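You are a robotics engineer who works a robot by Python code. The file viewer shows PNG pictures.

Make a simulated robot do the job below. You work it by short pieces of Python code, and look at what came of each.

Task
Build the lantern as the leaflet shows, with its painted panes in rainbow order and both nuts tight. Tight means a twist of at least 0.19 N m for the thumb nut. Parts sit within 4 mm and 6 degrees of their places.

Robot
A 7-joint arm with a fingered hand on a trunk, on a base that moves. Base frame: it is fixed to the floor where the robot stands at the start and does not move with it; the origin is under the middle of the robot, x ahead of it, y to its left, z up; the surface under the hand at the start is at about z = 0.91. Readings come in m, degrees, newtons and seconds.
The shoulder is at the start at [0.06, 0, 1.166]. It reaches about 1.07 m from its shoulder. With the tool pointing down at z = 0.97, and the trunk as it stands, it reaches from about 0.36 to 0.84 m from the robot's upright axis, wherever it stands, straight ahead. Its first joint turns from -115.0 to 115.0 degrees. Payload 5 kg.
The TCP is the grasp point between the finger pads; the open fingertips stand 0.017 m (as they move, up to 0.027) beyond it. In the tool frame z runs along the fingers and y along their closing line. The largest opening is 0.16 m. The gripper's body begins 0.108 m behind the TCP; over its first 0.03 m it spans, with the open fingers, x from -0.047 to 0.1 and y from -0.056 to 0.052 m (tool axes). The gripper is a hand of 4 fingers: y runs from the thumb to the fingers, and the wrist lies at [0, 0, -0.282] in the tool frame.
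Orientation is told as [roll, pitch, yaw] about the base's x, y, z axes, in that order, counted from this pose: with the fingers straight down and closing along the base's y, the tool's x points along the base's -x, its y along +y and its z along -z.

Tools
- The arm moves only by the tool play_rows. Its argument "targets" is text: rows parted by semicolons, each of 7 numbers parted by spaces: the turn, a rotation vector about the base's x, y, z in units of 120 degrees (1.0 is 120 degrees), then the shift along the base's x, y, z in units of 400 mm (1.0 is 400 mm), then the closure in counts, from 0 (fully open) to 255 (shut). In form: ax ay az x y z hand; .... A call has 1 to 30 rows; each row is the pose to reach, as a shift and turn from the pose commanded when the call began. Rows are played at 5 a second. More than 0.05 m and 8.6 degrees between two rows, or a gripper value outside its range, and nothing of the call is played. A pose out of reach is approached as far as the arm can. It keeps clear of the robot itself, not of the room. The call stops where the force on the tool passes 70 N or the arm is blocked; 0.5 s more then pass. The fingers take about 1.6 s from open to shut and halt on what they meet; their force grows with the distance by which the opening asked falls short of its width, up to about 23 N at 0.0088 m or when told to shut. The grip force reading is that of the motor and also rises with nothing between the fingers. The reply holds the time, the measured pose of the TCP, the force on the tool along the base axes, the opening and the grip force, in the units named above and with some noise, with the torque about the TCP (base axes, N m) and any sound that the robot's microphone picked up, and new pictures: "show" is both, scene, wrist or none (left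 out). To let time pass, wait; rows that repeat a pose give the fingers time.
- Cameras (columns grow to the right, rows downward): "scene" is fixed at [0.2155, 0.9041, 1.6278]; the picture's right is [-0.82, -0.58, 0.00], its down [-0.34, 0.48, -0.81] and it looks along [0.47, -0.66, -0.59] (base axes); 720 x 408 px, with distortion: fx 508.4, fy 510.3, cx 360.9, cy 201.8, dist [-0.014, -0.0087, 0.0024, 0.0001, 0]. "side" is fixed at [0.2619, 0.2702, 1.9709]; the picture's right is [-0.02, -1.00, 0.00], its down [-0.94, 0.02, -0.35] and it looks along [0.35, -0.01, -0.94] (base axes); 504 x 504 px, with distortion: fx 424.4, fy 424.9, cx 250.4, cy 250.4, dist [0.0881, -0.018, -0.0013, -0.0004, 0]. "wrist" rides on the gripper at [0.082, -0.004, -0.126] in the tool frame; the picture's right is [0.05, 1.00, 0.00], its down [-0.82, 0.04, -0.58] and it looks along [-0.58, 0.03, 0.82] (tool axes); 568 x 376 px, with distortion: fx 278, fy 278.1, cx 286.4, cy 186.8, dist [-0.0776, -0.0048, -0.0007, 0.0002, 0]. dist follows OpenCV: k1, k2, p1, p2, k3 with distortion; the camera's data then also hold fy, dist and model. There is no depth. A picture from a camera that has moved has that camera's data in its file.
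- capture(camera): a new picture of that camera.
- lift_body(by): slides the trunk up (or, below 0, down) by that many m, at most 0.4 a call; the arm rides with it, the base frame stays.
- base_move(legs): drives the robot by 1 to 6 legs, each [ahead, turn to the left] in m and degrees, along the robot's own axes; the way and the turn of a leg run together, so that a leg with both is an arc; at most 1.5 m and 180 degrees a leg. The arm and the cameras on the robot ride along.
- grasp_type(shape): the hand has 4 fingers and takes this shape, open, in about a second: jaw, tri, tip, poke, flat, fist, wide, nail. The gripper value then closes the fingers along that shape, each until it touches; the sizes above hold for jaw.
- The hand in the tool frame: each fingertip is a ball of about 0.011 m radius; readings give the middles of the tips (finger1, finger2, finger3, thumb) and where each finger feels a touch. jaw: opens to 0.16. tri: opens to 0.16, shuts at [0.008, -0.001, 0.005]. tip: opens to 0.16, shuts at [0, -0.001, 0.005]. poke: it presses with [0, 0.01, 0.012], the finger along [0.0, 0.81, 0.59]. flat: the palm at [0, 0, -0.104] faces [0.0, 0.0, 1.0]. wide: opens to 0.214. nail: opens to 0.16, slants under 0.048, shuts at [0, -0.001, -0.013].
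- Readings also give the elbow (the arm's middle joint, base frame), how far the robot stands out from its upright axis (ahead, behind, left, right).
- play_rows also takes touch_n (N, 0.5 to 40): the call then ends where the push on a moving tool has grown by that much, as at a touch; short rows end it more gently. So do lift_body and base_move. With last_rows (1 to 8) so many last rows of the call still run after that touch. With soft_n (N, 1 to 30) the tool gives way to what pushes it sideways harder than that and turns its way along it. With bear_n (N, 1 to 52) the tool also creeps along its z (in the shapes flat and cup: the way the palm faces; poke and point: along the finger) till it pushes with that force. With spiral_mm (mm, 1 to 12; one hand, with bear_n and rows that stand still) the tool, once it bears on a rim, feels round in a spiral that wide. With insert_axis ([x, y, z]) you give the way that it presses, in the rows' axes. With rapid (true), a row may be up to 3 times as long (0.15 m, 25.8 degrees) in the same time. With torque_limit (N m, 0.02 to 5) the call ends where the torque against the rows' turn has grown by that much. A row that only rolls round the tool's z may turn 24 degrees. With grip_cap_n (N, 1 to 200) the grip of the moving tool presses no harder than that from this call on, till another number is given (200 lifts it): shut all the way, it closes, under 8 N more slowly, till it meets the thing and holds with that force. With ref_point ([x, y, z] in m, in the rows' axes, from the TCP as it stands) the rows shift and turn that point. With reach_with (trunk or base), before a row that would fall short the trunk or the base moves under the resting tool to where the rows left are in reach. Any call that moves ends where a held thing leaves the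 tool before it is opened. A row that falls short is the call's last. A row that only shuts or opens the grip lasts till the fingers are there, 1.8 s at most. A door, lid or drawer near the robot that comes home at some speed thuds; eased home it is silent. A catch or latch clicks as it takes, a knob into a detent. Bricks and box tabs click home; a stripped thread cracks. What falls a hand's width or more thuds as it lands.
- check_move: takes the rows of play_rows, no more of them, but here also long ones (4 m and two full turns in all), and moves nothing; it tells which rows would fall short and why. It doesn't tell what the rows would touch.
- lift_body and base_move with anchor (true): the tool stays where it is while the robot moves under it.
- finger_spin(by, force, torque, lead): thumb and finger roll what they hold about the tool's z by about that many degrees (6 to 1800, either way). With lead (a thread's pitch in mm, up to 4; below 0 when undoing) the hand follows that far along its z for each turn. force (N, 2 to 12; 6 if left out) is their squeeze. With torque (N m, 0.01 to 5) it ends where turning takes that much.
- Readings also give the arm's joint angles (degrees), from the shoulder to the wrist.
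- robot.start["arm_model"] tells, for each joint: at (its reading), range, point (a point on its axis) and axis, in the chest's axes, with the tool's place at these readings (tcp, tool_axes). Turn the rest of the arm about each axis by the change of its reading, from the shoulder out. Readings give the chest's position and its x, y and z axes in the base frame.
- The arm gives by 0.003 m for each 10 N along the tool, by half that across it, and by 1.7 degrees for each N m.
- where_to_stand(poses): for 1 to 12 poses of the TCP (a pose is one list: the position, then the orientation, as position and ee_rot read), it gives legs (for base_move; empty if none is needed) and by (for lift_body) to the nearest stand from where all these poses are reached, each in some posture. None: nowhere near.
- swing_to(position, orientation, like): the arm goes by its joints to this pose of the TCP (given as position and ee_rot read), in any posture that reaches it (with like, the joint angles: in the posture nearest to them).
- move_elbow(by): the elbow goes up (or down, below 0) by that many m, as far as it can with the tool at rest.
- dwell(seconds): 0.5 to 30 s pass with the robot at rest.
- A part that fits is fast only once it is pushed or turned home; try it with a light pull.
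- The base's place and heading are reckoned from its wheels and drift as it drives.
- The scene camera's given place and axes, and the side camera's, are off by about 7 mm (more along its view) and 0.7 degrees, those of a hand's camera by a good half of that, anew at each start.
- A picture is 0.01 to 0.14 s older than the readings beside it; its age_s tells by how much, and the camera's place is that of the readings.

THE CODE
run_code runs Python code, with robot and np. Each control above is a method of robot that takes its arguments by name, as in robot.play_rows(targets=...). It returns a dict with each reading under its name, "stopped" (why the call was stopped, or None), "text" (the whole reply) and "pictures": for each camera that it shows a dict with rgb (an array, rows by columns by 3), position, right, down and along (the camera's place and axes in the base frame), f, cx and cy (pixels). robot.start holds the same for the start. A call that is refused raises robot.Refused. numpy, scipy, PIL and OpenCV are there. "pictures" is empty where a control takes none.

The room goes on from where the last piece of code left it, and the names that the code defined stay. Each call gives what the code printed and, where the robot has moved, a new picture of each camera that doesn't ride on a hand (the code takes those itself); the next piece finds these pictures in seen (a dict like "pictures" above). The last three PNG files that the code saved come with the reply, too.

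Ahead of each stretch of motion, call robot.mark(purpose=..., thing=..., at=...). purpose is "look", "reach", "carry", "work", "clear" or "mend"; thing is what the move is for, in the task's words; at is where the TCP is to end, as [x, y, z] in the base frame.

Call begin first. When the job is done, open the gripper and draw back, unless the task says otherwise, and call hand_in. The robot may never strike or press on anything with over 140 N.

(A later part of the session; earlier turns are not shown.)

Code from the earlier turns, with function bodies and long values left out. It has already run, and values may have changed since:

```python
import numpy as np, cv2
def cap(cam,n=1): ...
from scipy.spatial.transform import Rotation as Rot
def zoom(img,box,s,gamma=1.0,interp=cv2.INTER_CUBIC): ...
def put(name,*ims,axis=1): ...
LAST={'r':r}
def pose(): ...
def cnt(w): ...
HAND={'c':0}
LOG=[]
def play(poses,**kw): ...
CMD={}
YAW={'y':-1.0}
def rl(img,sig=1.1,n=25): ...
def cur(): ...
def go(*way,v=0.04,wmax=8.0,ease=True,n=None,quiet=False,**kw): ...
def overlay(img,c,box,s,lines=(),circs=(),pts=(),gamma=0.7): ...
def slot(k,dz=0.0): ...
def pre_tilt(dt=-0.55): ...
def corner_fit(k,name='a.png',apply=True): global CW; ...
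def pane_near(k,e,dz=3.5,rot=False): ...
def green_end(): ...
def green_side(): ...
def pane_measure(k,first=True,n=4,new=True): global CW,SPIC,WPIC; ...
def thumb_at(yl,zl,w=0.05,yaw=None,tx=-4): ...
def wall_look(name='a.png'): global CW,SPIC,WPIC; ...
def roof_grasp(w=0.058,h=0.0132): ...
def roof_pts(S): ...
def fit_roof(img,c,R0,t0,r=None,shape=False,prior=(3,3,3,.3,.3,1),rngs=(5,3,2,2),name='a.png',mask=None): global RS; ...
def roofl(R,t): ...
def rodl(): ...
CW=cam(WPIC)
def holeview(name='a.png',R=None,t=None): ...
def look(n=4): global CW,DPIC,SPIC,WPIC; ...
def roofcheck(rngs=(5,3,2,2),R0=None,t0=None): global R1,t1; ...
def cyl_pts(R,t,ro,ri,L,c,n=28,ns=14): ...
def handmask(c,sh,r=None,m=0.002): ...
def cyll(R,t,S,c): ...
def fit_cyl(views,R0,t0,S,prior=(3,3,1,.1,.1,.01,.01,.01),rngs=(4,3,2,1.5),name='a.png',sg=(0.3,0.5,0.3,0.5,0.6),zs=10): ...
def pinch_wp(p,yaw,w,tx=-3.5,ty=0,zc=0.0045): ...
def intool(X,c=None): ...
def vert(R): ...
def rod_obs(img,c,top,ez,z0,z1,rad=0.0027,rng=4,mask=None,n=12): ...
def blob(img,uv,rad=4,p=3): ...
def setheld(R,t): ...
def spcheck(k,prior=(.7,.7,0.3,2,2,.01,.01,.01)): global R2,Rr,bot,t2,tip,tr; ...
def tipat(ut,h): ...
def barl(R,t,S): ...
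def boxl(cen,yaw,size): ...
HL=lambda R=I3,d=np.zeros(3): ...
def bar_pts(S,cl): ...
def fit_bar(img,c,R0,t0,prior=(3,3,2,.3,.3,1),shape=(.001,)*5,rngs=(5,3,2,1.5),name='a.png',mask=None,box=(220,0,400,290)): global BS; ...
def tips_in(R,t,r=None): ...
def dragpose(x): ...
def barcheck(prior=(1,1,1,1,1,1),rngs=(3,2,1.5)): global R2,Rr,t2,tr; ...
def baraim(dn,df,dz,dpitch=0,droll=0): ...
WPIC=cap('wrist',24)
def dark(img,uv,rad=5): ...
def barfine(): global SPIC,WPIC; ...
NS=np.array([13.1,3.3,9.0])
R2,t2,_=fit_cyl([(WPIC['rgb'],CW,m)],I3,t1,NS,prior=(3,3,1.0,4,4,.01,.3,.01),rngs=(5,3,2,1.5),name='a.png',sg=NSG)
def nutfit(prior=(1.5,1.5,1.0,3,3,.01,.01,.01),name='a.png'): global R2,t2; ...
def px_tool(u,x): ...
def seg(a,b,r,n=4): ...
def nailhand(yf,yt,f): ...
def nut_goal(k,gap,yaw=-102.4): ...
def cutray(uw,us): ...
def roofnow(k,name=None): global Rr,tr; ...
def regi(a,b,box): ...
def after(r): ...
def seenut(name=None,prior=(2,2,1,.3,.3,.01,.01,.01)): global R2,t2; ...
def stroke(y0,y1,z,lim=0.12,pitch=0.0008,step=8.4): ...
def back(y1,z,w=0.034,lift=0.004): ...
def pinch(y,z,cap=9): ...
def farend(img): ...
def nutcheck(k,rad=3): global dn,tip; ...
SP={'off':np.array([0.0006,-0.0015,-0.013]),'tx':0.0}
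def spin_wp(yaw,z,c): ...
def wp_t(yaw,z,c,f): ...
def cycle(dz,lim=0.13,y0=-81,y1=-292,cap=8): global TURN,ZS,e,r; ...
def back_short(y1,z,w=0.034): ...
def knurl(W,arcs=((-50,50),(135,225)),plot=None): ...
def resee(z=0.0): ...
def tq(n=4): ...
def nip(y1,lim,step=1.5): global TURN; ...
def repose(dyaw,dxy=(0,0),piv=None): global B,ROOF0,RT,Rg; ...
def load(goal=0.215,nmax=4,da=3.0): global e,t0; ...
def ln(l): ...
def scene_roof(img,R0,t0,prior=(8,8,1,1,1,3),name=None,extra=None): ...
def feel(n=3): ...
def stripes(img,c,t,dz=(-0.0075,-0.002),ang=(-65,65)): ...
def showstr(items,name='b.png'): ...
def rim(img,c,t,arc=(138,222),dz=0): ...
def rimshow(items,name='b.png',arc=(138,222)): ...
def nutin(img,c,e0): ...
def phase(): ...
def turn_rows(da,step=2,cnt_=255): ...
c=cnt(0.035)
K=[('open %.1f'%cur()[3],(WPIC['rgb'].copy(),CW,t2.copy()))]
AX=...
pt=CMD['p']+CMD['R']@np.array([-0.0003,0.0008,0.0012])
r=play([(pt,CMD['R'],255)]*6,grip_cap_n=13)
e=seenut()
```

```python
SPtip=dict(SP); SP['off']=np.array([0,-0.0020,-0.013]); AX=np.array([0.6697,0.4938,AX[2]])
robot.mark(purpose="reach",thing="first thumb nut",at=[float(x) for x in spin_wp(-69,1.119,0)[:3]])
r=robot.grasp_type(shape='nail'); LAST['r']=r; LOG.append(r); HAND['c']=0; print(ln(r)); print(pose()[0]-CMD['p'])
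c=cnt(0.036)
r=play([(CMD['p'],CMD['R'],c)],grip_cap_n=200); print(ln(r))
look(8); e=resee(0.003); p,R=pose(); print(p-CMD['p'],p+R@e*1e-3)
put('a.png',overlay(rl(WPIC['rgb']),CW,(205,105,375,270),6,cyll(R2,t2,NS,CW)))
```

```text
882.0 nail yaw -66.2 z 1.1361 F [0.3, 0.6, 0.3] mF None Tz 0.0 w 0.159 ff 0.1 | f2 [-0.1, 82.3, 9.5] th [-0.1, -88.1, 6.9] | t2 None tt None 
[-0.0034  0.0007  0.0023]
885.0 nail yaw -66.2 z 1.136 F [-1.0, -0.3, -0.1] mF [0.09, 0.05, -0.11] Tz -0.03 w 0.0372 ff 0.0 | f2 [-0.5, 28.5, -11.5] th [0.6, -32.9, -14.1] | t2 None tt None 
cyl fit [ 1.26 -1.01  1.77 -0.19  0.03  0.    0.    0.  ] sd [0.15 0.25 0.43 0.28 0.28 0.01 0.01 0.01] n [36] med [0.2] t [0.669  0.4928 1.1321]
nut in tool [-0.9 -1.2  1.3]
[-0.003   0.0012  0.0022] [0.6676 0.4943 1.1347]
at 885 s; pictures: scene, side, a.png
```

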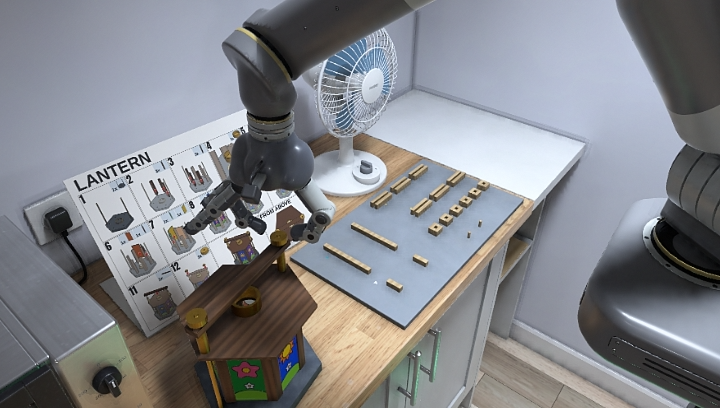

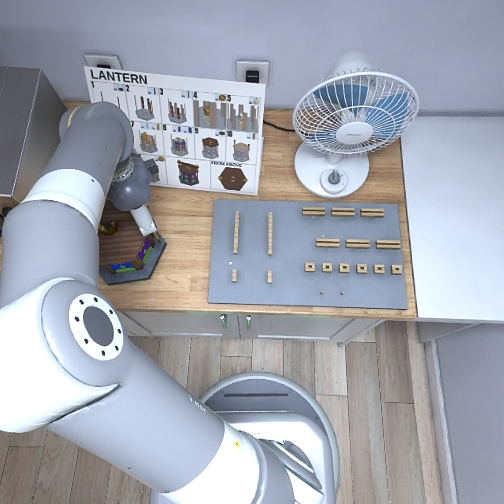

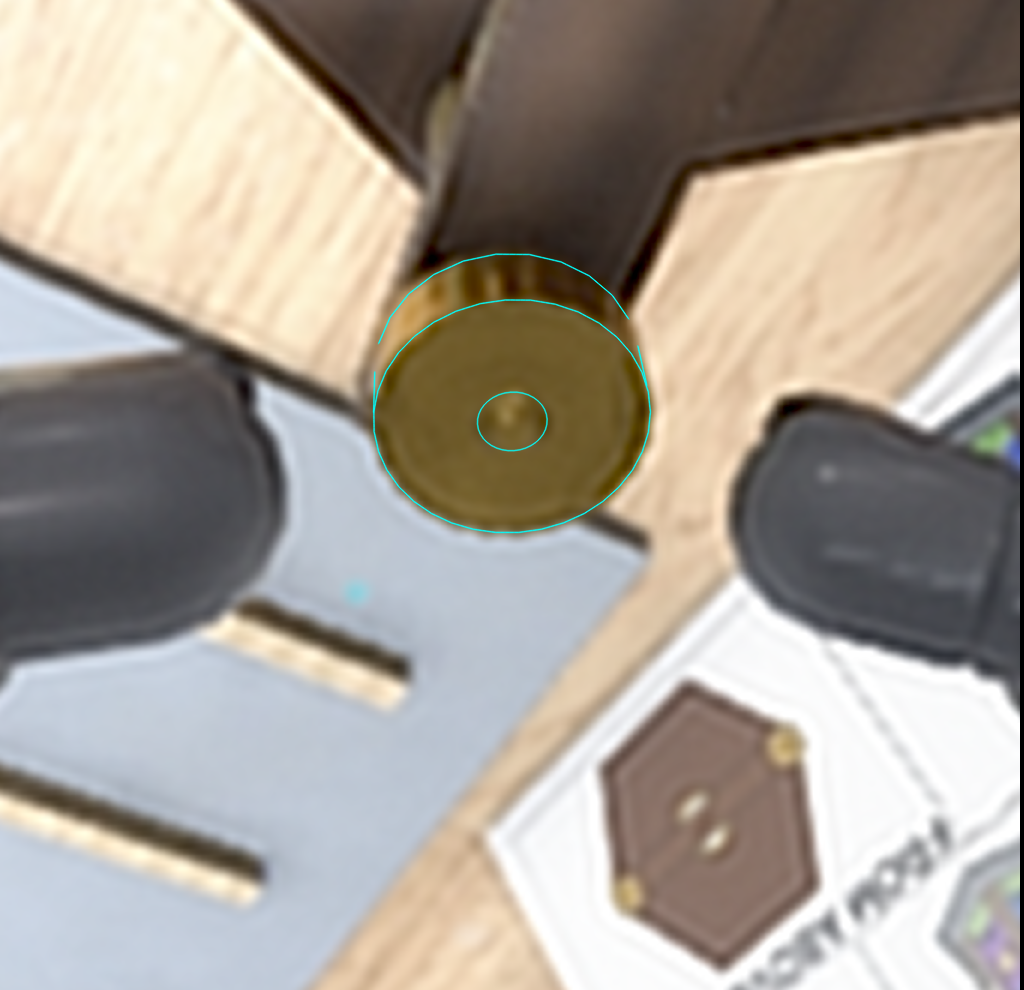

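```python
CMD['p']=pose()[0]
d=(e-np.array([-0.2,-2.2,-16.3]))*1e-3
s=cur(); s[:3]=CMD['p']+CMD['R']@d; s[3]-=2; print(d,s)
r=go(s,v=0.006); print(ln(r))
look(12); e=resee(-0.016); e=seenut(); phase(); p,R=pose(); print(p-CMD['p'],p+R@e*1e-3)
put('a.png',overlay(rl(WPIC['rgb']),CW,(205,125,375,270),6,cyll(R2,t2,NS,CW)))
```

```text
[-0.0007  0.001   0.0176] [  0.6703   0.4957   1.1185 -68.      -3.       0.     198.    ]
{'stopped': None, 'time': 886.3, 'position': [0.6713, 0.4937, 1.1173], 'ee_rot': [2.7, -0.4, -67.7], 'force': [-0.3, 0.6, -0.1], 'torque': [0.01, 0.04, 0.04], 'grip_width': 0.0356, 'finger_force': 0.0}
886.3 nail yaw -67.7 z 1.1173 F [-0.3, 0.6, -0.1] mF None Tz 0.04 w 0.0356 ff 0.0 | f2 [-0.5, 28.5, -11.5] th [0.0, -30.8, -13.8] | t2 None tt None 
cyl fit [ 0.08  0.02  1.3  -0.19  0.01  0.    0.    0.  ] sd [0.15 0.25 0.37 0.27 0.27 0.01 0.01 0.01] n [36] med [0.2] t [0.6692 0.4923 1.132 ]
nut in tool [  0.5  -1.9 -17.3]
cyl fit [-0.09  0.17  0.26 -0.16  0.03  0.    0.    0.  ] sd [0.15 0.25 0.37 0.27 0.27 0.01 0.01 0.01] n [36] med [0.12] t [0.6691 0.4925 1.1322]
nut in tool [  0.7  -1.9 -17.6]
knurl phase 1.2 amp 0.089
[ 0.001  -0.002  -0.0012] [0.6685 0.4934 1.1347]
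at 886 s; pictures: scene, side, a.png
```

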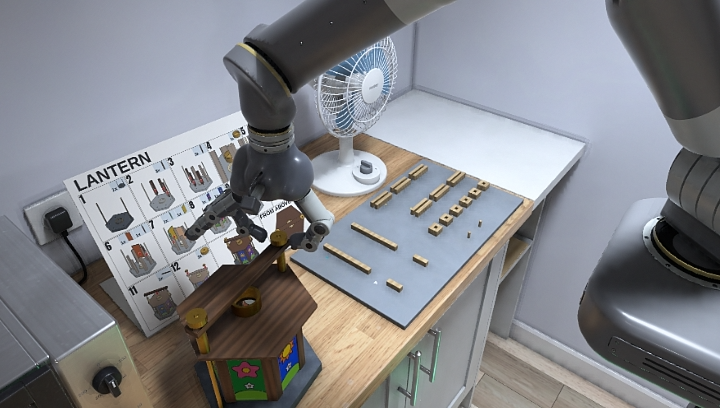

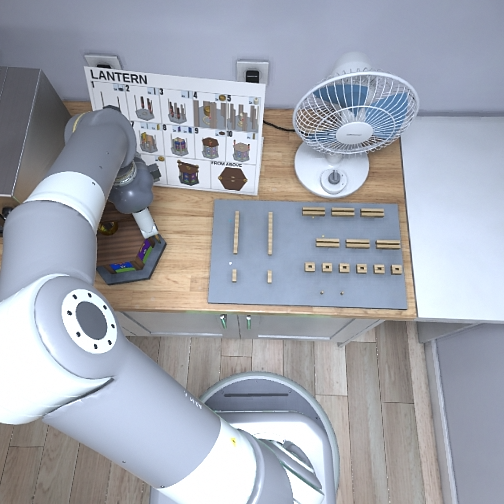

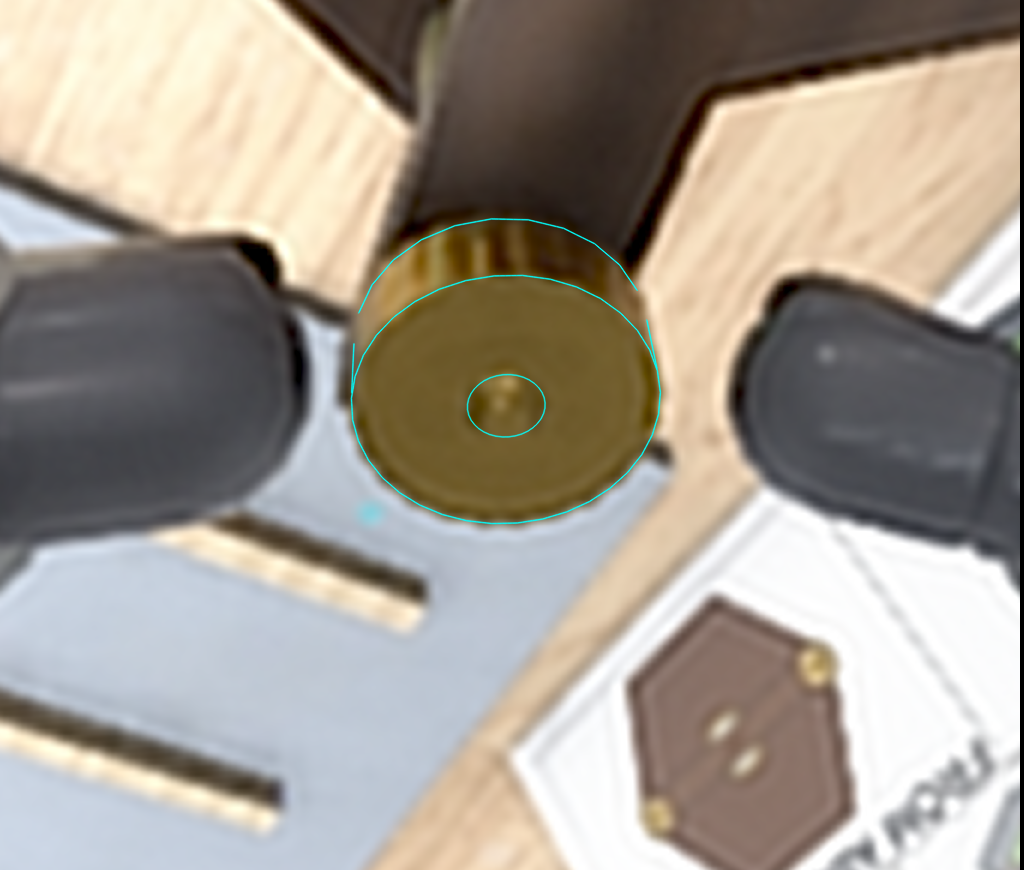

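```python
robot.mark(purpose="work",thing="first thumb nut",at=[float(x) for x in CMD['p']])
pt=CMD['p']+CMD['R']@np.array([0.0005,0,-0.0007])
r=play([(pt,CMD['R'],255)]*6,grip_cap_n=12); print(ln(r))
t0=feel(3); look(12); e=seenut(); phase()
put('a.png',overlay(rl(WPIC['rgb']),CW,(205,125,375,270),6,cyll(R2,t2,NS,CW)))
```

```text
888.6 nail yaw -67.6 z 1.1192 F [-0.7, -0.6, 5.6] mF [0.43, 0.28, 4.36] Tz -0.01 w 0.0162 ff 11.5 | f2 [0.0, 15.1, -13.8] th [-0.5, -22.2, -15.5] | t2 [0.2, 9.3, -14.0] tt [-0.3, -15.0, -15.1] 
tz [-0.01, 0.01, -0.03] F [-0.4 -0.4  6.1] w 0.0151 ff 11.8 tips [ -0.3  15.3 -13.1] [ -0.5 -22.2 -15.5]
[[  0.4   8.9 -13.5  -0.1 -14.3 -15.3]
 [  0.4   9.7 -13.   -0.2 -13.5 -14.3]
 [ -0.1   9.1 -13.    0.5 -15.1 -14.8]]
mean x 0.2  dx -0.2  sep 23.5  z -13.2 -14.8
cyl fit [-0.35 -0.36 -0.7   0.15  0.05 -0.   -0.    0.  ] sd [0.21 0.33 0.49 0.28 0.29 0.01 0.01 0.01] n [25] med [0.2] t [0.6685 0.4933 1.1341]
nut in tool [  0.5  -2.4 -16.9]
knurl phase -0.3 amp 0.070
at 890 s; pictures: scene, side, a.png
```

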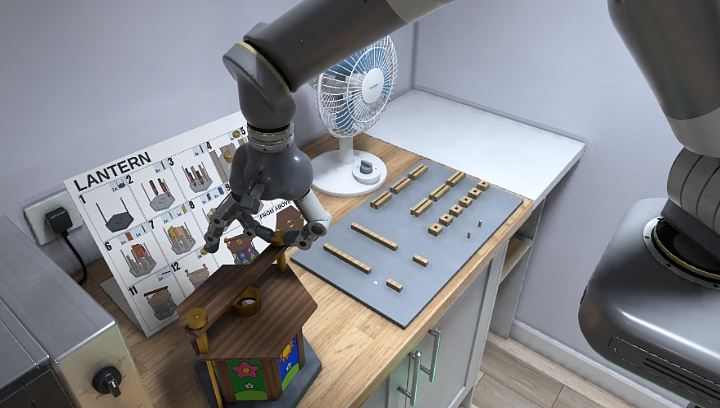

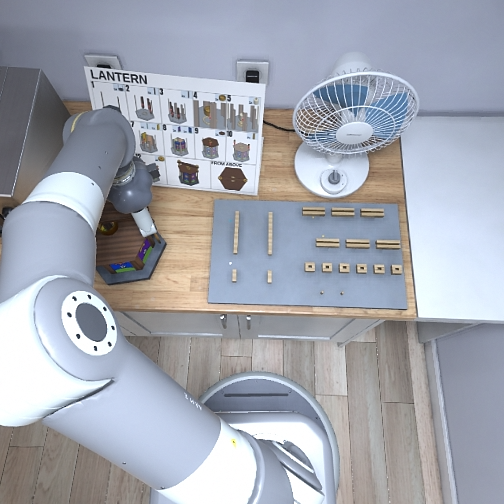

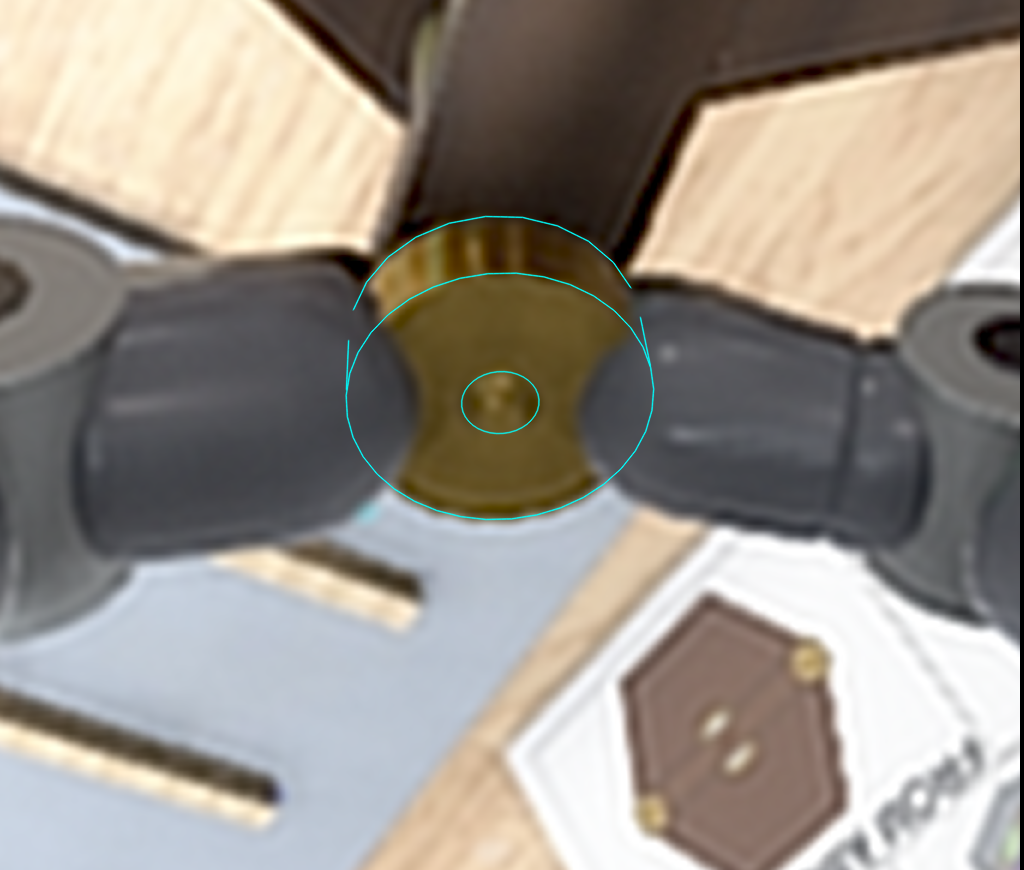

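```python
for l in LOG:
    if 'time' in l and l['time']>843: print(ln(l)[:200], l['torque'], l.get('sound'))
```

```text
]  [-0.03, 0.02, 0.17] None
853.4 tip yaw -127.7 z 1.1413 F [-1.8, 1.2, 4.5] mF None Tz -0.03 w 0.0184 ff 4.9 | f2 [0.1, 15.3, 4.4] th [-0.2, -22.4, 3.7] | t2 [-0.2, 9.9, 7.3] tt [1.0, -13.9, 5.2]  [-0.02, 0.0, -0.03] None
853.9 tip yaw -127.7 z 1.1411 F [-8.5, -1.2, 37.4] mF [-1.84, -0.01, 10.17] Tz 0.14 w 0.0187 ff 5.5 | f2 [0.1, 15.3, 4.4] th [0.5, -22.1, 2.6] | t2 None tt None  [0.17, 0.3, 0.14] None
854.5 tip yaw -127.7 z 1.141 F [-0.4, -0.2, 2.9] mF [-1.87, 0.18, 9.42] Tz 0.02 w 0.018 ff 7.5 | f2 [0.1, 15.3, 4.4] th [0.1, -21.3, 3.0] | t2 [0.1, 10.5, 7.0] tt [0.4, -14.4, 6.7]  [-0.01, 0.03, 0.02] None
855.0 tip yaw -127.7 z 1.1415 F [-0.9, 0.9, 5.0] mF [-2.02, 0.19, 10.22] Tz -0.03 w 0.0186 ff 6.2 | f2 [-0.3, 14.1, 3.8] th [0.1, -21.3, 3.0] | t2 [1.2, 9.8, 7.0] tt [0.0, -13.8, 5.5]  [-0.02, 0.06, -0.03] None
855.7 tip yaw -127.7 z 1.1403 F [0.0, 0.9, 0.3] mF None Tz 0.02 w 0.0273 ff 0.0 | f2 [0.6, 21.5, 5.2] th [-0.7, -25.8, 2.9] | t2 None tt None  [-0.01, -0.01, 0.02] None
857.9 tip yaw -82.6 z 1.1332 F [-0.2, 0.6, -0.4] mF None Tz -0.01 w 0.0342 ff 0.1 | f2 [-0.1, 27.9, 5.8] th [0.5, -30.3, 4.5] | t2 None tt None  [-0.02, -0.01, -0.01] None
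859.9 tip yaw -82.7 z 1.1359 F [-0.9, -1.2, 2.3] mF [-1.55, -0.32, 3.5] Tz 0.0 w 0.0188 ff 7.5 | f2 [0.3, 16.8, 5.1] th [-0.2, -20.1, 3.1] | t2 [-0.7, 11.9, 4.5] tt [0.1, -12.2, 4.4]  [0.04, -0.05, 0.0] None
860.5 tip yaw -82.7 z 1.136 F [-2.5, -0.9, 2.1] mF [-2.12, -1.15, 8.57] Tz -0.02 w 0.0182 ff 7.2 | f2 [0.3, 16.8, 5.1] th [-0.2, -20.1, 3.1] | t2 [0.0, 11.7, 5.3] tt [0.2, -12.3, 4.1]  [0.06, -0.06, -0.02] None
861.1 tip yaw -82.7 z 1.1357 F [-4.6, -2.2, 19.6] mF [-2.86, -0.55, 6.93] Tz 0.04 w 0.019 ff 7.1 | f2 [0.3, 16.8, 5.1] th [-0.2, -20.1, 3.1] | t2 None tt None  [-0.04, 0.15, 0.04] None
861.6 tip yaw -82.7 z 1.1359 F [-0.9, -0.9, 0.2] mF [-2.04, -0.71, 8.02] Tz 0.0 w 0.0185 ff 6.6 | f2 [0.3, 16.8, 5.1] th [-0.2, -20.1, 3.1] | t2 [0.2, 12.4, 5.4] tt [-0.4, -12.4, 3.7]  [0.03, -0.03, 0.0] None
862.1 tip yaw -82.7 z 1.1357 F [0.2, -0.5, 1.2] mF [-2.21, -0.5, 7.72] Tz 0.03 w 0.0187 ff 7.3 | f2 [0.3, 16.8, 5.1] th [-0.2, -20.1, 3.1] | t2 [0.1, 12.4, 5.3] tt [0.5, -12.1, 3.5]  [-0.01, -0.04, 0.03] None
863.5 tip yaw -82.7 z 1.1372 F [0.5, -0.3, 1.0] mF None Tz -0.02 w 0.0176 ff 7.1 | f2 [-0.1, 17.2, 4.9] th [0.2, -19.8, 3.1] | t2 [-0.2, 12.0, 4.2] tt [0.4, -12.1, 4.3]  [0.01, -0.01, -0.02] None
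864.4 tip yaw -82.7 z 1.1371 F [0.0, 0.1, 6.8] mF [-1.06, -0.61, 6.9] Tz 0.0 w 0.018 ff 14.0 | f2 [0.3, 17.2, 5.0] th [0.2, -17.5, 2.8] | t2 [0.1, 12.7, 4.7] tt [0.0, -12.0, 2.8]  [-0.02, 0.01, 0.0] None
864.9 tip yaw -82.7 z 1.1372 F [1.8, 0.1, 0.2] mF [-1.0, -0.81, 7.22] Tz 0.02 w 0.0178 ff 13.9 | f2 [0.3, 17.2, 5.0] th [0.2, -17.5, 2.8] | t2 [0.0, 12.7, 4.8] tt [-0.4, -12.2, 2.7]  [-0.01, -0.06, 0.02] None
865.4 tip yaw -82.7 z 1.1371 F [1.6, 0.1, 0.3] mF [-1.64, -0.72, 6.59] Tz 0.0 w 0.0179 ff 14.1 | f2 [0.3, 17.2, 5.0] th [0.2, -17.5, 2.8] | t2 [0.2, 12.3, 5.1] tt [0.2, -11.8, 3.2]  [0.08, -0.05, 0.0] None
866.0 tip yaw -82.7 z 1.1368 F [0.5, -0.4, 1.9] mF [-0.32, -0.01, 4.46] Tz 0.0 w 0.0183 ff 20.2 | f2 [0.3, 17.2, 5.0] th [-0.4, -17.7, 1.6] | t2 [-0.1, 12.1, 4.2] tt [0.1, -10.9, 3.1]  [0.02, -0.04, 0.0] None
867.1 tip yaw -88.7 z 1.137 F [-0.9, -0.2, 1.1] mF None Tz 0.02 w 0.0182 ff 19.7 | f2 [0.3, 17.2, 5.0] th [-0.4, -17.7, 1.6] | t2 [0.5, 11.6, 4.8] tt [0.5, -11.2, 2.9]  [0.02, -0.04, 0.02] None
867.6 tip yaw -88.7 z 1.1371 F [1.8, 1.1, 0.7] mF [-1.66, -0.88, 6.91] Tz -0.01 w 0.0178 ff 20.0 | f2 [0.3, 17.2, 5.0] th [-0.4, -17.7, 1.6] | t2 [0.6, 13.0, 4.6] tt [0.0, -11.7, 2.9]  [0.05, -0.07, -0.01] None
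868.1 tip yaw -88.7 z 1.137 F [0.9, -0.3, 0.7] mF [-1.12, -0.39, 5.89] Tz 0.0 w 0.0184 ff 20.0 | f2 [-0.5, 15.6, 5.0] th [-0.4, -17.7, 1.6] | t2 [0.3, 12.3, 5.2] tt [0.4, -12.0, 2.9]  [0.02, -0.05, 0.0] None
868.6 tip yaw -88.8 z 1.137 F [-5.1, -2.4, 25.1] mF [-1.33, -0.4, 7.16] Tz 0.13 w 0.0187 ff 20.2 | f2 [0.3, 17.9, 5.2] th [-0.4, -17.7, 1.6] | t2 None tt None  [-0.07, 0.35, 0.13] None
869.9 tip yaw -97.0 z 1.1371 F [-2.3, -0.2, 9.2] mF None Tz 0.04 w 0.0186 ff 19.8 | f2 [0.3, 17.9, 5.2] th [-0.4, -17.7, 1.6] | t2 [0.6, 12.0, 4.9] tt [-0.6, -11.2, 3.1]  [-0.04, 0.05, 0.04] None
870.4 tip yaw -96.9 z 1.1371 F [-2.1, -0.8, 2.0] mF [-1.36, -0.21, 5.63] Tz 0.01 w 0.0186 ff 20.0 | f2 [0.3, 17.9, 5.2] th [-0.4, -17.7, 1.6] | t2 [0.4, 12.7, 5.3] tt [-0.4, -11.0, 3.5]  [-0.04, -0.13, 0.01] None
870.9 tip yaw -96.8 z 1.1373 F [1.7, 0.0, -0.4] mF [-1.32, -0.35, 6.71] Tz -0.01 w 0.0182 ff 20.1 | f2 [0.3, 17.9, 5.2] th [-0.4, -17.7, 1.6] | t2 [-0.1, 13.1, 5.4] tt [0.3, -10.3, 2.6]  [-0.02, -0.1, -0.01] None
871.4 tip yaw -96.9 z 1.1372 F [-1.3, 0.2, 9.3] mF [-1.28, -0.86, 7.09] Tz 0.01 w 0.0187 ff 20.1 | f2 [0.3, 17.9, 5.2] th [-0.4, -17.7, 1.6] | t2 [0.4, 12.0, 5.2] tt [-0.2, -10.7, 2.6]  [-0.03, 0.04, 0.01] None
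872.8 tip yaw -103.8 z 1.1371 F [0.2, 0.3, 2.1] mF None Tz -0.01 w 0.0185 ff 1.6 | f2 [-0.2, 20.3, 6.3] th [-0.9, -21.3, 4.1] | t2 None tt None  [-0.01, -0.05, -0.01] None
873.4 tip yaw -103.8 z 1.1371 F [-0.9, 0.9, 1.5] mF [-1.87, -0.54, 6.65] Tz -0.03 w 0.0198 ff 2.2 | f2 [-0.2, 20.3, 6.3] th [-0.9, -21.3, 4.1] | t2 None tt None  [-0.01, -0.02, -0.03] None
873.9 tip yaw -103.8 z 1.1372 F [-4.7, -0.5, 14.0] mF [-2.4, -0.11, 7.61] Tz 0.09 w 0.0194 ff 2.0 | f2 [-0.2, 20.3, 6.3] th [-0.9, -21.3, 4.1] | t2 None tt None  [0.0, 0.15, 0.09] None
875.9 tip yaw -104.0 z 1.1387 F [-0.6, -1.0, 0.1] mF [-0.01, -0.17, 0.55] Tz -0.01 w 0.0345 ff 0.0 | f2 [-0.3, 27.5, 6.5] th [-0.1, -29.7, 3.9] | t2 None tt None  [0.0, -0.01, -0.01] None
877.8 tip yaw -66.1 z 1.137 F [0.4, -0.1, 0.2] mF None Tz -0.03 w 0.0345 ff 0.1 | f2 [-0.3, 27.5, 6.5] th [-0.1, -29.7, 3.9] | t2 None tt None  [-0.01, -0.02, -0.03] None
879.4 tip yaw -66.2 z 1.1385 F [-1.0, -0.6, 2.0] mF [-0.78, 0.02, 2.53] Tz 0.02 w 0.019 ff 12.6 | f2 [-0.3, 16.8, 4.0] th [0.7, -20.3, 3.4] | t2 [-0.3, 11.4, 4.1] tt [-0.1, -13.5, 3.0]  [0.05, -0.02, 0.02] None
880.0 tip yaw -66.2 z 1.1386 F [1.2, 0.7, -0.3] mF [-1.22, -1.1, 7.18] Tz -0.01 w 0.0177 ff 13.2 | f2 [-0.3, 16.8, 4.0] th [0.2, -18.8, 2.8] | t2 [0.2, 12.3, 5.0] tt [-0.2, -12.0, 3.1]  [0.03, -0.05, -0.01] None
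880.5 tip yaw -66.2 z 1.1386 F [1.9, 0.5, -1.0] mF [-1.46, -0.92, 8.21] Tz -0.01 w 0.0176 ff 13.4 | f2 [-0.3, 16.8, 4.0] th [0.2, -18.8, 2.8] | t2 [-0.2, 12.2, 4.9] tt [-0.1, -11.5, 2.9]  [0.0, -0.06, -0.01] None
881.0 tip yaw -66.2 z 1.1386 F [-0.9, -0.2, 2.6] mF [-1.03, -0.95, 6.88] Tz -0.01 w 0.0178 ff 13.2 | f2 [-0.3, 16.8, 4.0] th [-0.3, -19.5, 3.0] | t2 [0.4, 11.7, 4.5] tt [0.2, -13.0, 3.3]  [0.02, 0.11, -0.01] None
882.0 nail yaw -66.2 z 1.1361 F [0.3, 0.6, 0.3] mF None Tz 0.0 w 0.159 ff 0.1 | f2 [-0.1, 82.3, 9.5] th [-0.1, -88.1, 6.9] | t2 None tt None  [0.01, 0.0, 0.0] None
885.0 nail yaw -66.2 z 1.136 F [-1.0, -0.3, -0.1] mF [0.09, 0.05, -0.11] Tz -0.03 w 0.0372 ff 0.0 | f2 [-0.5, 28.5, -11.5] th [0.6, -32.9, -14.1] | t2 None tt None  [0.01, 0.0, -0.03] None
886.3 nail yaw -67.7 z 1.1173 F [-0.3, 0.6, -0.1] mF None Tz 0.04 w 0.0356 ff 0.0 | f2 [-0.5, 28.5, -11.5] th [0.0, -30.8, -13.8] | t2 None tt None  [0.01, 0.04, 0.04] None
888.6 nail yaw -67.6 z 1.1192 F [-0.7, -0.6, 5.6] mF [0.43, 0.28, 4.36] Tz -0.01 w 0.0162 ff 11.5 | f2 [0.0, 15.1, -13.8] th [-0.5, -22.2, -15.5] | t2 [0.2, 9.3, -14.0] tt [-0.3, -15.0, -15.1]  [0.01, 0.05, -0.01] None
889.2 nail yaw -67.6 z 1.1193 F [1.6, 0.7, 0.8] mF [-0.31, -0.35, 6.11] Tz -0.01 w 0.0149 ff 12.1 | f2 [0.1, 14.0, -12.7] th [-0.5, -22.2, -15.5] | t2 [0.4, 8.9, -13.5] tt [-0.1, -14.3, -15.3]  [0.03, -0.05, -0.01] None
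889.8 nail yaw -67.6 z 1.1192 F [0.7, 0.4, 4.6] mF [-0.7, -0.13, 6.48] Tz 0.01 w 0.015 ff 11.4 | f2 [-0.3, 15.3, -13.1] th [-0.5, -22.2, -15.5] | t2 [0.4, 9.7, -13.0] tt [-0.2, -13.5, -14.3]  [0.0, -0.04, 0.01] None
890.4 nail yaw -67.6 z 1.1191 F [1.3, -0.6, 3.0] mF [-0.44, -0.35, 6.07] Tz -0.03 w 0.0151 ff 11.8 | f2 [-0.3, 15.3, -13.1] th [-0.5, -22.2, -15.5] | t2 [-0.1, 9.1, -13.0] tt [0.5, -15.1, -14.8]  [0.03, 0.07, -0.03] None
at 890 s; pictures: none, as the robot has not moved
```

```python
from collections import Counter
print(Counter(k for l in LOG for k in l))
import re
for l in LOG:
    t=l.get('text','')
    for line in t.split('\n'):
        if re.search('crack|click|thud|sound|hear|snap|squeez|slip',line): print(l.get('time'),line)
```

```text
Counter({'stopped': 343, 'text': 343, 'time': 343, 'position': 343, 'ee_rot': 343, 'force': 343, 'torque': 343, 'grip_width': 343, 'finger_force': 343, 'shape': 343, 'fingertips': 343, 'joint angles': 343, 'elbow': 343, 'trunk travel left (down, up)': 343, 'robot x, y, heading': 343, 'stands out': 343, 'chest position': 343, 'chest axes': 343, "joints allow a turn about the tool's z of": 306, 'touch': 212, 'mean force': 122, 'pictures': 37, 'stopped in row 6': 4, 'stopped in row 11': 3, 'stopped in row 9': 3, 'stopped in row 5': 3, 'stopped in row 7': 3, 'stopped in row 13': 2, 'stopped in row 4': 2, 'stopped in row 8': 2, 'stopped in row 14': 2, 'fingers rolled': 2, 'strokes': 2, 'stopped in row 10': 1, 'stopped in row 19': 1, 'stopped in row 21': 1, 'stopped in row 17': 1, 'stopped in row 3': 1, 'stopped in row 2': 1})
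at 890 s; pictures: none, as the robot has not moved
```

```python
def tst(da=10,step=5,lim=0.25,cap_=None,pre=0,n=3):
    global e,t0
    kw={} if cap_ is None else dict(grip_cap_n=cap_)
    y0=cur()[3]; r=play([(CMD['p'],CMD['R'],255)]*pre+turn_rows(-da,step),torque_limit=lim,**kw); YAW['y']=y0-da/2; YAW['y']=cur()[3]; print(ln(r))
    t0=feel(n); look(12); e=seenut(); ph=phase(); return r
r=tst(10,5,0.25,20,pre=3)
put('a.png',overlay(rl(WPIC['rgb']),CW,(205,125,375,270),6,cyll(R2,t2,NS,CW)))
```

```text
891.9 nail yaw -77.9 z 1.1197 F [2.6, -0.2, 4.4] mF None Tz 0.01 w 0.0139 ff 4.4 | f2 [0.1, 14.3, -13.1] th [0.1, -21.2, -15.6] | t2 [-0.6, 9.7, -13.5] tt [-0.2, -14.3, -15.2] 
tz [0.07, 0.03, -0.02] F [-0.9 -0.7  4.7] w 0.0138 ff 20.1 tips [  0.1  14.3 -13.1] [  0.1 -21.2 -15.6]
[[  0.    8.6 -13.9   0.1 -14.4 -15.3]]
mean x 0.1  dx 0.1  sep 23.0  z -13.9 -15.3
cyl fit [-0.07  0.24 -0.63  0.08  0.1  -0.    0.    0.  ] sd [0.18 0.37 0.53 0.28 0.29 0.01 0.01 0.01] n [21] med [0.14] t [0.6688 0.4926 1.1334]
nut in tool [  0.7  -2.4 -16.3]
knurl phase -0.5 amp 0.085
at 894 s; pictures: scene, side, a.png
```

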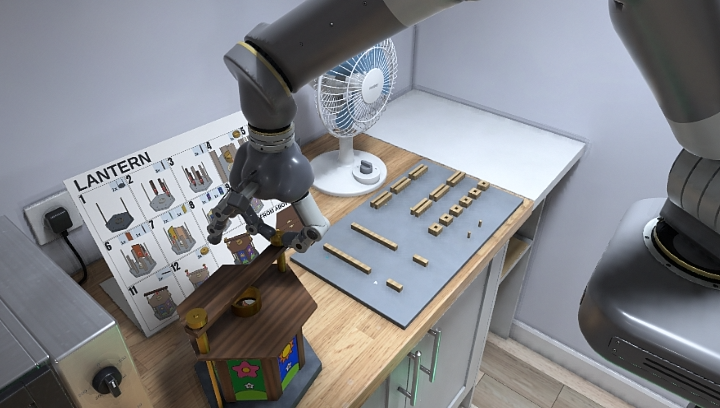

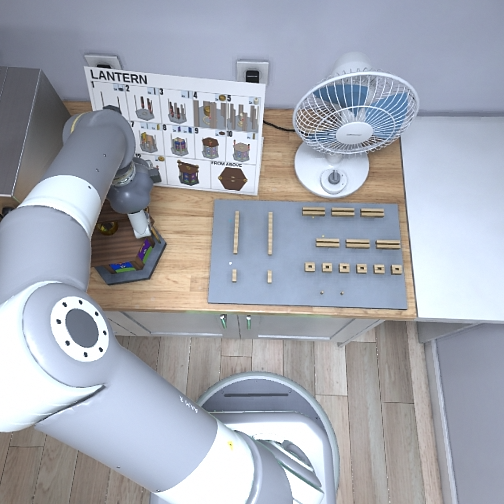

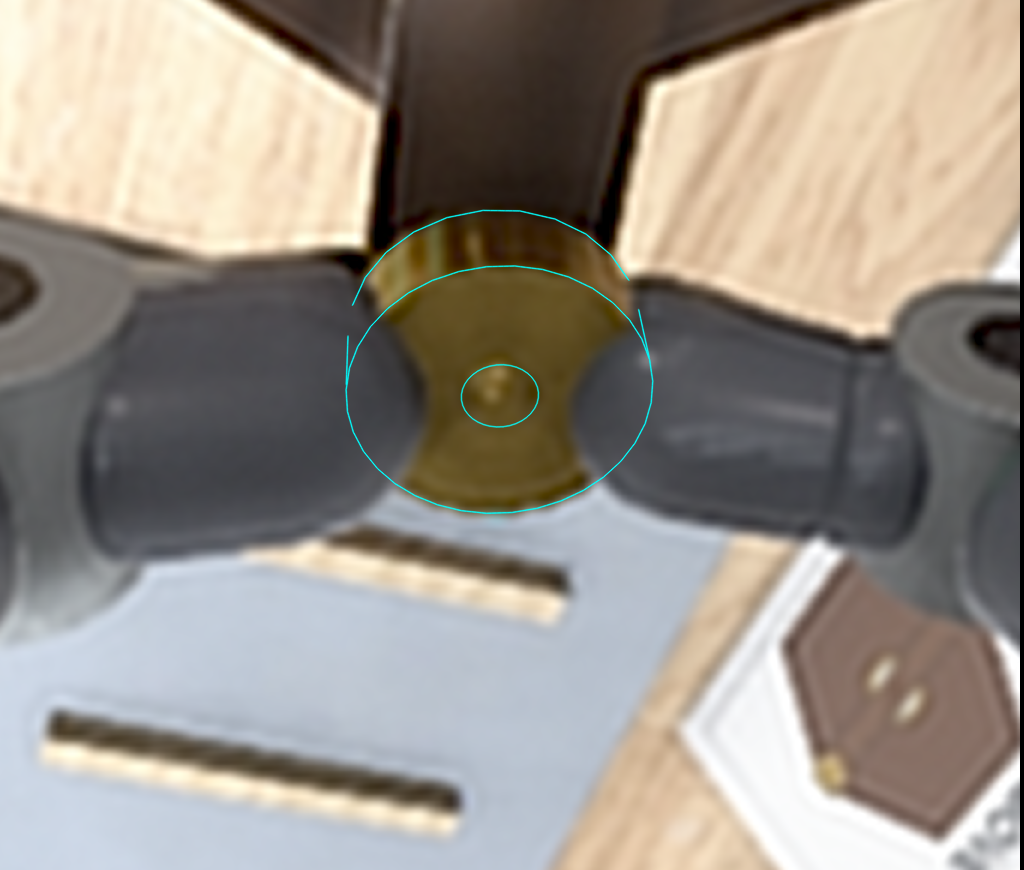

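```python
ref=WPIC['rgb'].copy(); FR=[]
for i in range(12):
    r=robot.dwell(seconds=0.5); LAST['r']=r; LOG.append(r); f_=cap('wrist',1)['rgb']; FR.append(f_)
    o=[]
    for box in((277,160,300,215),(262,120,315,150),(215,165,262,220),(315,168,365,222),(215,100,255,125)):
        try: o.append(regi(ref,f_,box)[1].tolist())
        except Exception as ex: o.append(None)
    print(r['force'],r['torque'],bool(r.get('touch')),r['finger_force'],np.round(np.array(o,float),2).tolist())
put('a.png',np.concatenate([np.concatenate([zoom(f_,(250,140,330,220),4,0.7) for f_ in FR[j*4:j*4+4]],1) for j in range(3)]))
```

```text
[0.6, -0.5, 3.0] [-0.02, -0.01, -0.05] True 21.1 [[0.2, 0.15], [0.18, 0.12], [0.03, 0.06], [0.25, 0.01], [0.16, 0.04]]
[-1.0, -1.1, 3.9] [-0.02, -0.06, -0.01] True 20.1 [[0.16, 0.04], [0.1, 0.07], [0.03, 0.02], [0.2, -0.02], [0.04, -0.01]]
[-2.4, -0.7, 10.1] [0.06, -0.17, -0.02] False 19.9 [[0.19, 0.05], [0.15, 0.09], [0.12, 0.01], [0.13, -0.05], [0.18, 0.04]]
[2.4, 0.2, 1.1] [-0.01, -0.03, 0.0] True 20.6 [[0.26, 0.08], [0.09, 0.07], [-0.13, 0.04], [0.12, 0.01], [0.11, 0.03]]
[-2.0, -0.9, 3.7] [0.03, -0.08, 0.02] True 19.7 [[0.21, 0.08], [0.15, 0.1], [-0.27, 0.04], [0.22, -0.05], [0.05, 0.04]]
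[-1.2, -0.8, 2.4] [0.02, -0.01, -0.02] True 20.1 [[0.21, -0.13], [0.04, -0.03], [0.05, -0.04], [0.11, -0.07], [0.22, 0.03]]
[-0.8, 0.0, 1.9] [0.02, -0.02, 0.02] True 19.9 [[-0.09, 0.14], [-0.08, 0.09], [-0.24, 0.05], [0.18, -0.0], [-0.04, 0.05]]
[1.6, 0.2, 0.3] [0.03, -0.02, -0.02] True 20.4 [[0.14, 0.03], [0.08, 0.06], [0.07, -0.0], [0.16, -0.05], [0.16, 0.01]]
[-1.8, -0.7, 2.9] [0.02, 0.08, 0.02] True 20.0 [[0.25, -0.01], [0.11, 0.09], [0.01, -0.0], [0.23, -0.05], [0.1, 0.01]]
[0.5, 0.6, 1.6] [0.01, -0.03, -0.03] True 19.8 [[0.22, 0.04], [0.11, 0.04], [-0.07, 0.0], [0.25, -0.06], [0.32, 0.11]]
[0.5, 0.0, 0.4] [0.01, -0.06, 0.0] True 20.2 [[0.34, -0.38], [0.34, -0.18], [0.41, -0.23], [0.26, -0.04], [0.4, -0.22]]
[-0.6, -1.0, 4.0] [0.04, -0.1, -0.02] True 20.6 [[0.34, -0.55], [0.22, -0.23], [0.2, -0.29], [0.08, -0.02], [0.33, -0.26]]
at 906 s; pictures: scene, side, a.png
```

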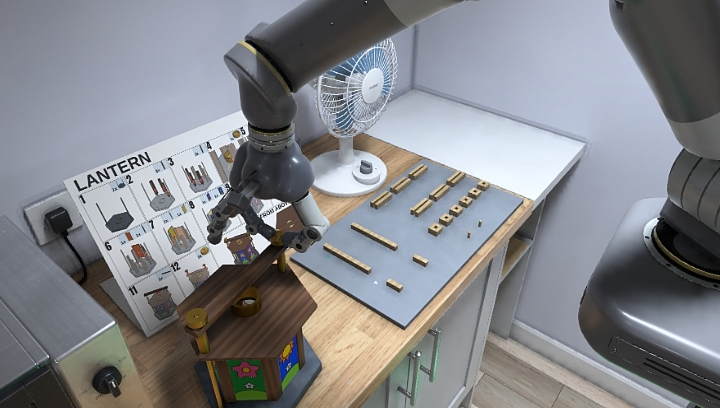

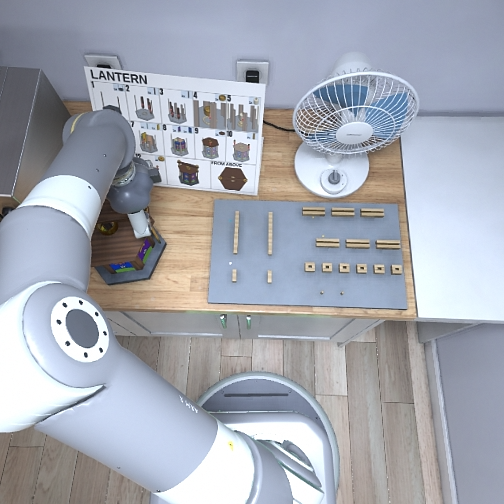

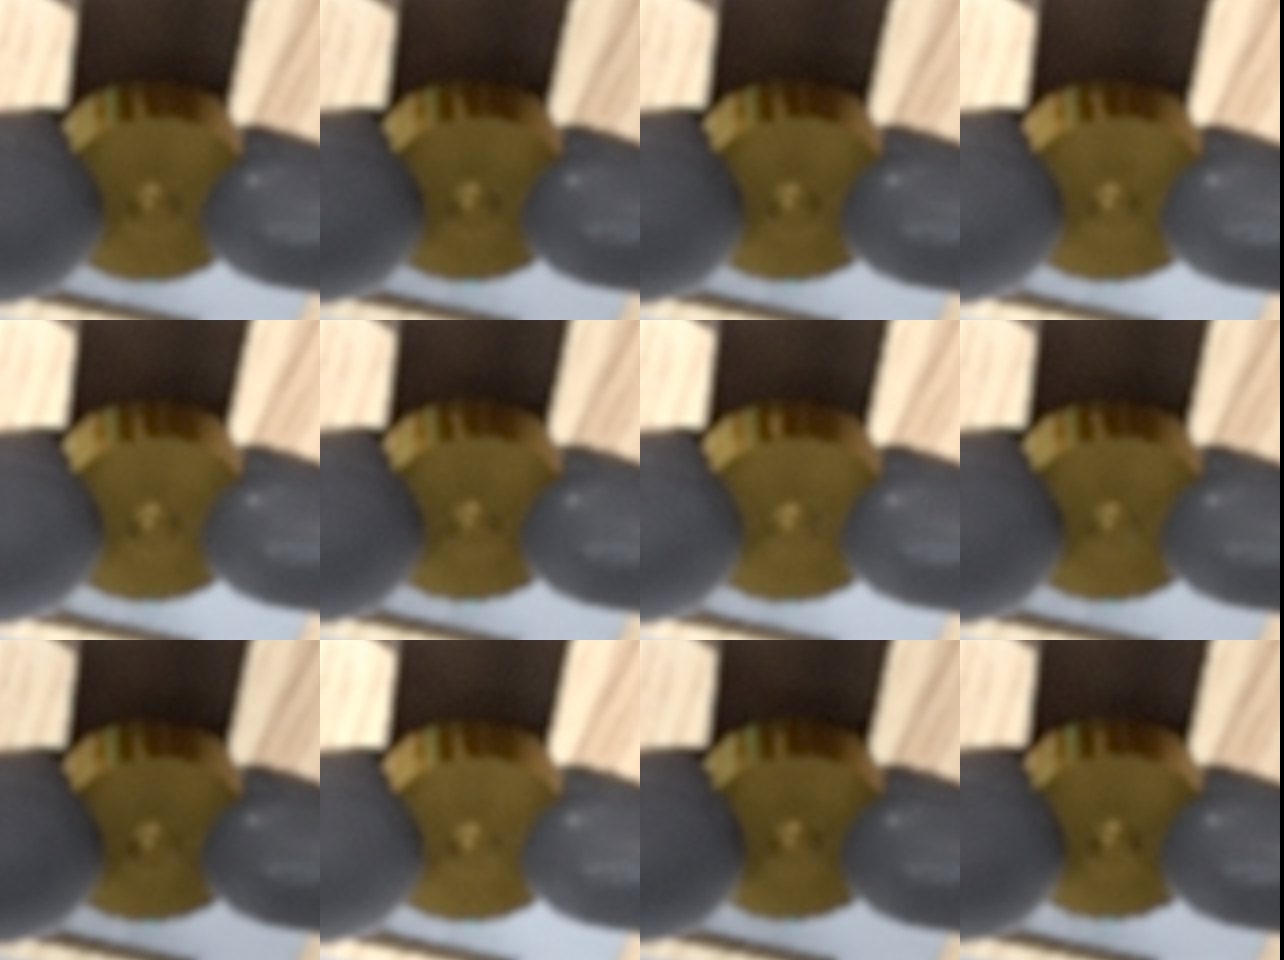

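```python
print(CMD['p'],pose()[0])
pt=CMD['p']+np.array([0,0,0.003])
r=play([((CMD['p']+pt)/2,CMD['R'],255)]+[(pt,CMD['R'],255)]*3,grip_cap_n=12); print(ln(r))
t0=feel(4); print([ (l['force'],l['position'][2]) for l in LOG[-4:]]); look(12); e=seenut(); phase()
put('a.png',overlay(rl(WPIC['rgb']),CW,(205,125,375,270),6,cyll(R2,t2,NS,CW)))
```

```text
[0.6701 0.4957 1.1192] [0.6712 0.4943 1.1202]
906.4 nail yaw -77.8 z 1.1207 F [-1.1, -0.8, 0.1] mF [-0.62, -0.35, 2.21] Tz -0.02 w 0.0118 ff 11.9 | f2 [0.3, 14.1, -12.0] th [-0.1, -21.0, -14.0] | t2 [-0.2, 9.2, -13.0] tt [-0.6, -15.4, -13.9] 
tz [-0.01, 0.03, 0.01, 0.01] F [-1.5 -0.3  0.5] w 0.0121 ff 11.9 tips [  0.3  14.  -13.2] [ -0.1 -21.  -14. ]
[[ -0.4   8.5 -13.1  -0.1 -15.3 -14. ]
 [ -0.5   9.6 -13.4   0.8 -15.2 -13.9]
 [  0.    8.9 -13.3  -0.4 -15.7 -14. ]
 [  1.    9.3 -12.7  -0.4 -15.7 -13.8]]
mean x 0.0  dx -0.0  sep 24.6  z -13.1 -13.9
[([-0.3, -0.1, 0.3], 1.1207), ([-1.1, 0.1, 0.8], 1.1207), ([-0.1, 0.1, -0.2], 1.1208), ([0.0, 0.1, 0.1], 1.1208)]
cyl fit [-0.01 -0.46 -0.78  0.08  0.07 -0.    0.    0.  ] sd [0.17 0.38 0.53 0.28 0.29 0.01 0.01 0.01] n [23] med [0.1] t [0.6678 0.4944 1.134 ]
nut in tool [  0.3  -2.6 -15.5]
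knurl phase -0.1 amp 0.103
at 908 s; pictures: scene, side, a.png
```

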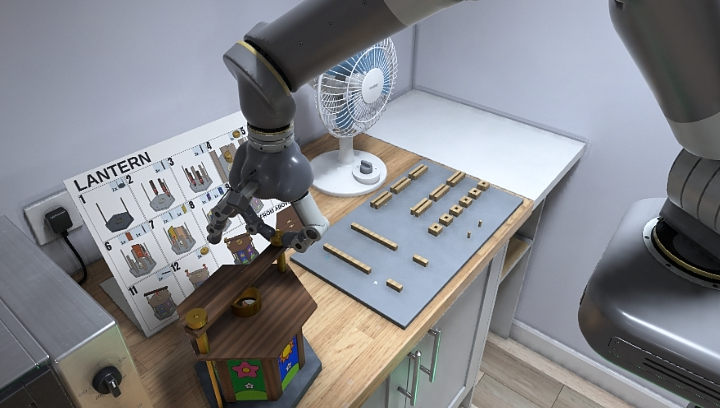

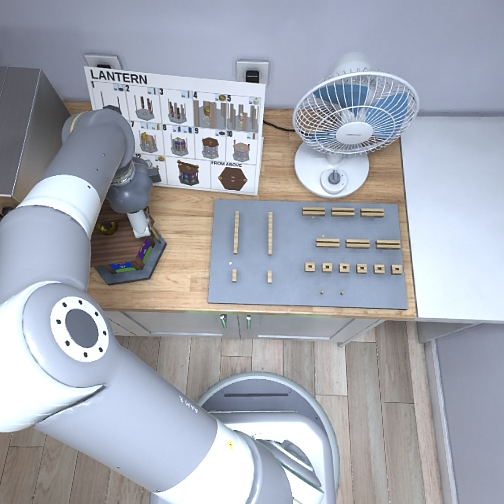

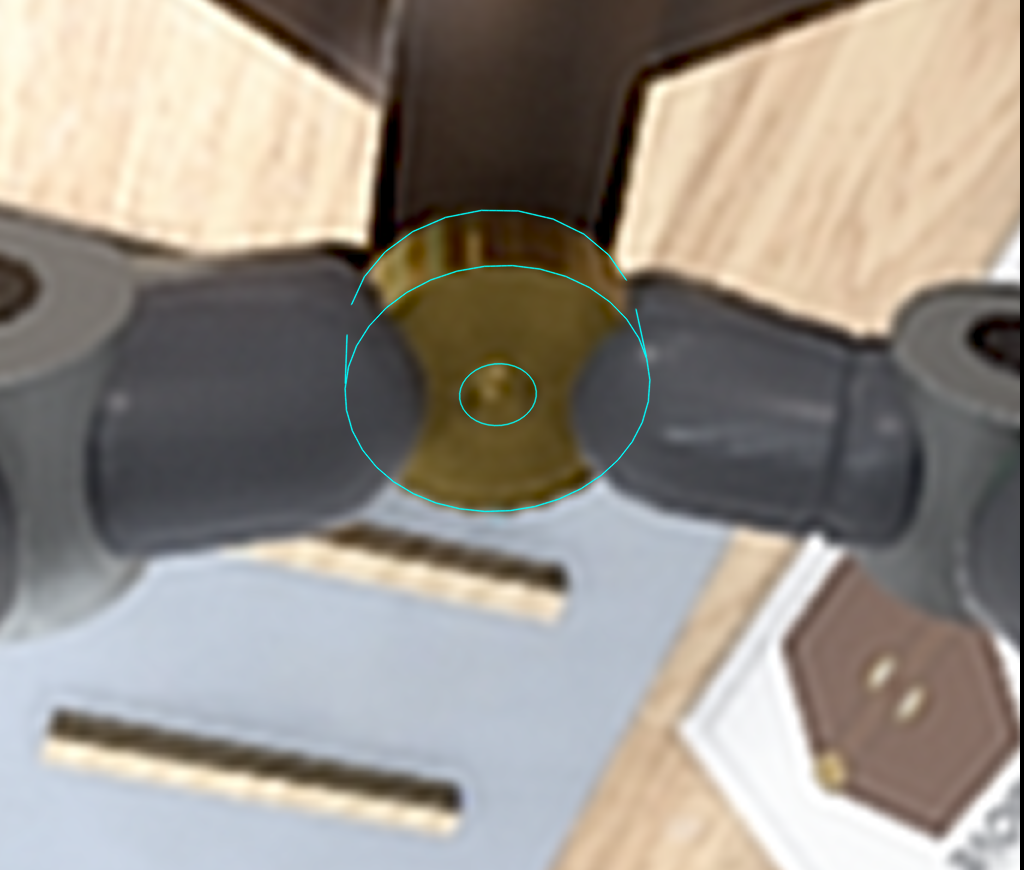

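```python
y0=cur()[3]; rows=[(p_+[0,0,0.0011],R_,c_) for p_,R_,c_ in [(CMD['p'],CMD['R'],255)]*2+turn_rows(-6,2)]
r=play(rows,torque_limit=0.25,grip_cap_n=16); YAW['y']=y0-3; YAW['y']=cur()[3]; print(ln(r))
t0=feel(4); print([ (l['force'],l['position'][2]) for l in LOG[-4:]]); look(12); e=seenut(); phase()
put('a.png',overlay(rl(WPIC['rgb']),CW,(205,125,375,270),6,cyll(R2,t2,NS,CW)))
```

```text
909.7 nail yaw -83.6 z 1.1214 F [-0.8, -1.1, -0.8] mF None Tz 0.17 w 0.0101 ff 16.4 | f2 [0.2, 14.0, -11.6] th [-0.2, -20.7, -13.6] | t2 [0.6, 10.7, -11.9] tt [0.4, -14.8, -13.7] 
tz [0.18, 0.17, 0.16, 0.11] F [-0.7 -1.3 -0.2] w 0.0102 ff 16.7 tips [  0.2  14.  -11.6] [ -0.2 -20.7 -13.6]
[[ -0.5   8.9 -11.7   1.  -14.8 -14.3]
 [ -0.3   9.5 -12.1   1.5 -14.7 -13.7]
 [ -0.7  10.4 -11.9   0.9 -15.5 -13.9]
 [ -0.2   9.7 -11.7   0.7 -15.  -13.5]]
mean x 0.3  dx 1.4  sep 24.6  z -11.9 -13.8
[([-1.0, -1.7, -0.3], 1.1213), ([-0.5, -1.0, -0.3], 1.1213), ([-0.1, -1.7, 0.2], 1.1213), ([-0.4, -1.0, 0.5], 1.1213)]
cyl fit [-0.07  0.2  -0.45  0.07  0.05 -0.    0.    0.  ] sd [0.15 0.41 0.55 0.28 0.29 0.01 0.01 0.01] n [19] med [0.14] t [0.6668 0.4936 1.1331]
nut in tool [  0.5  -2.6 -15. ]
knurl phase 4.7 amp 0.064
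at 912 s; pictures: scene, side, a.png
```

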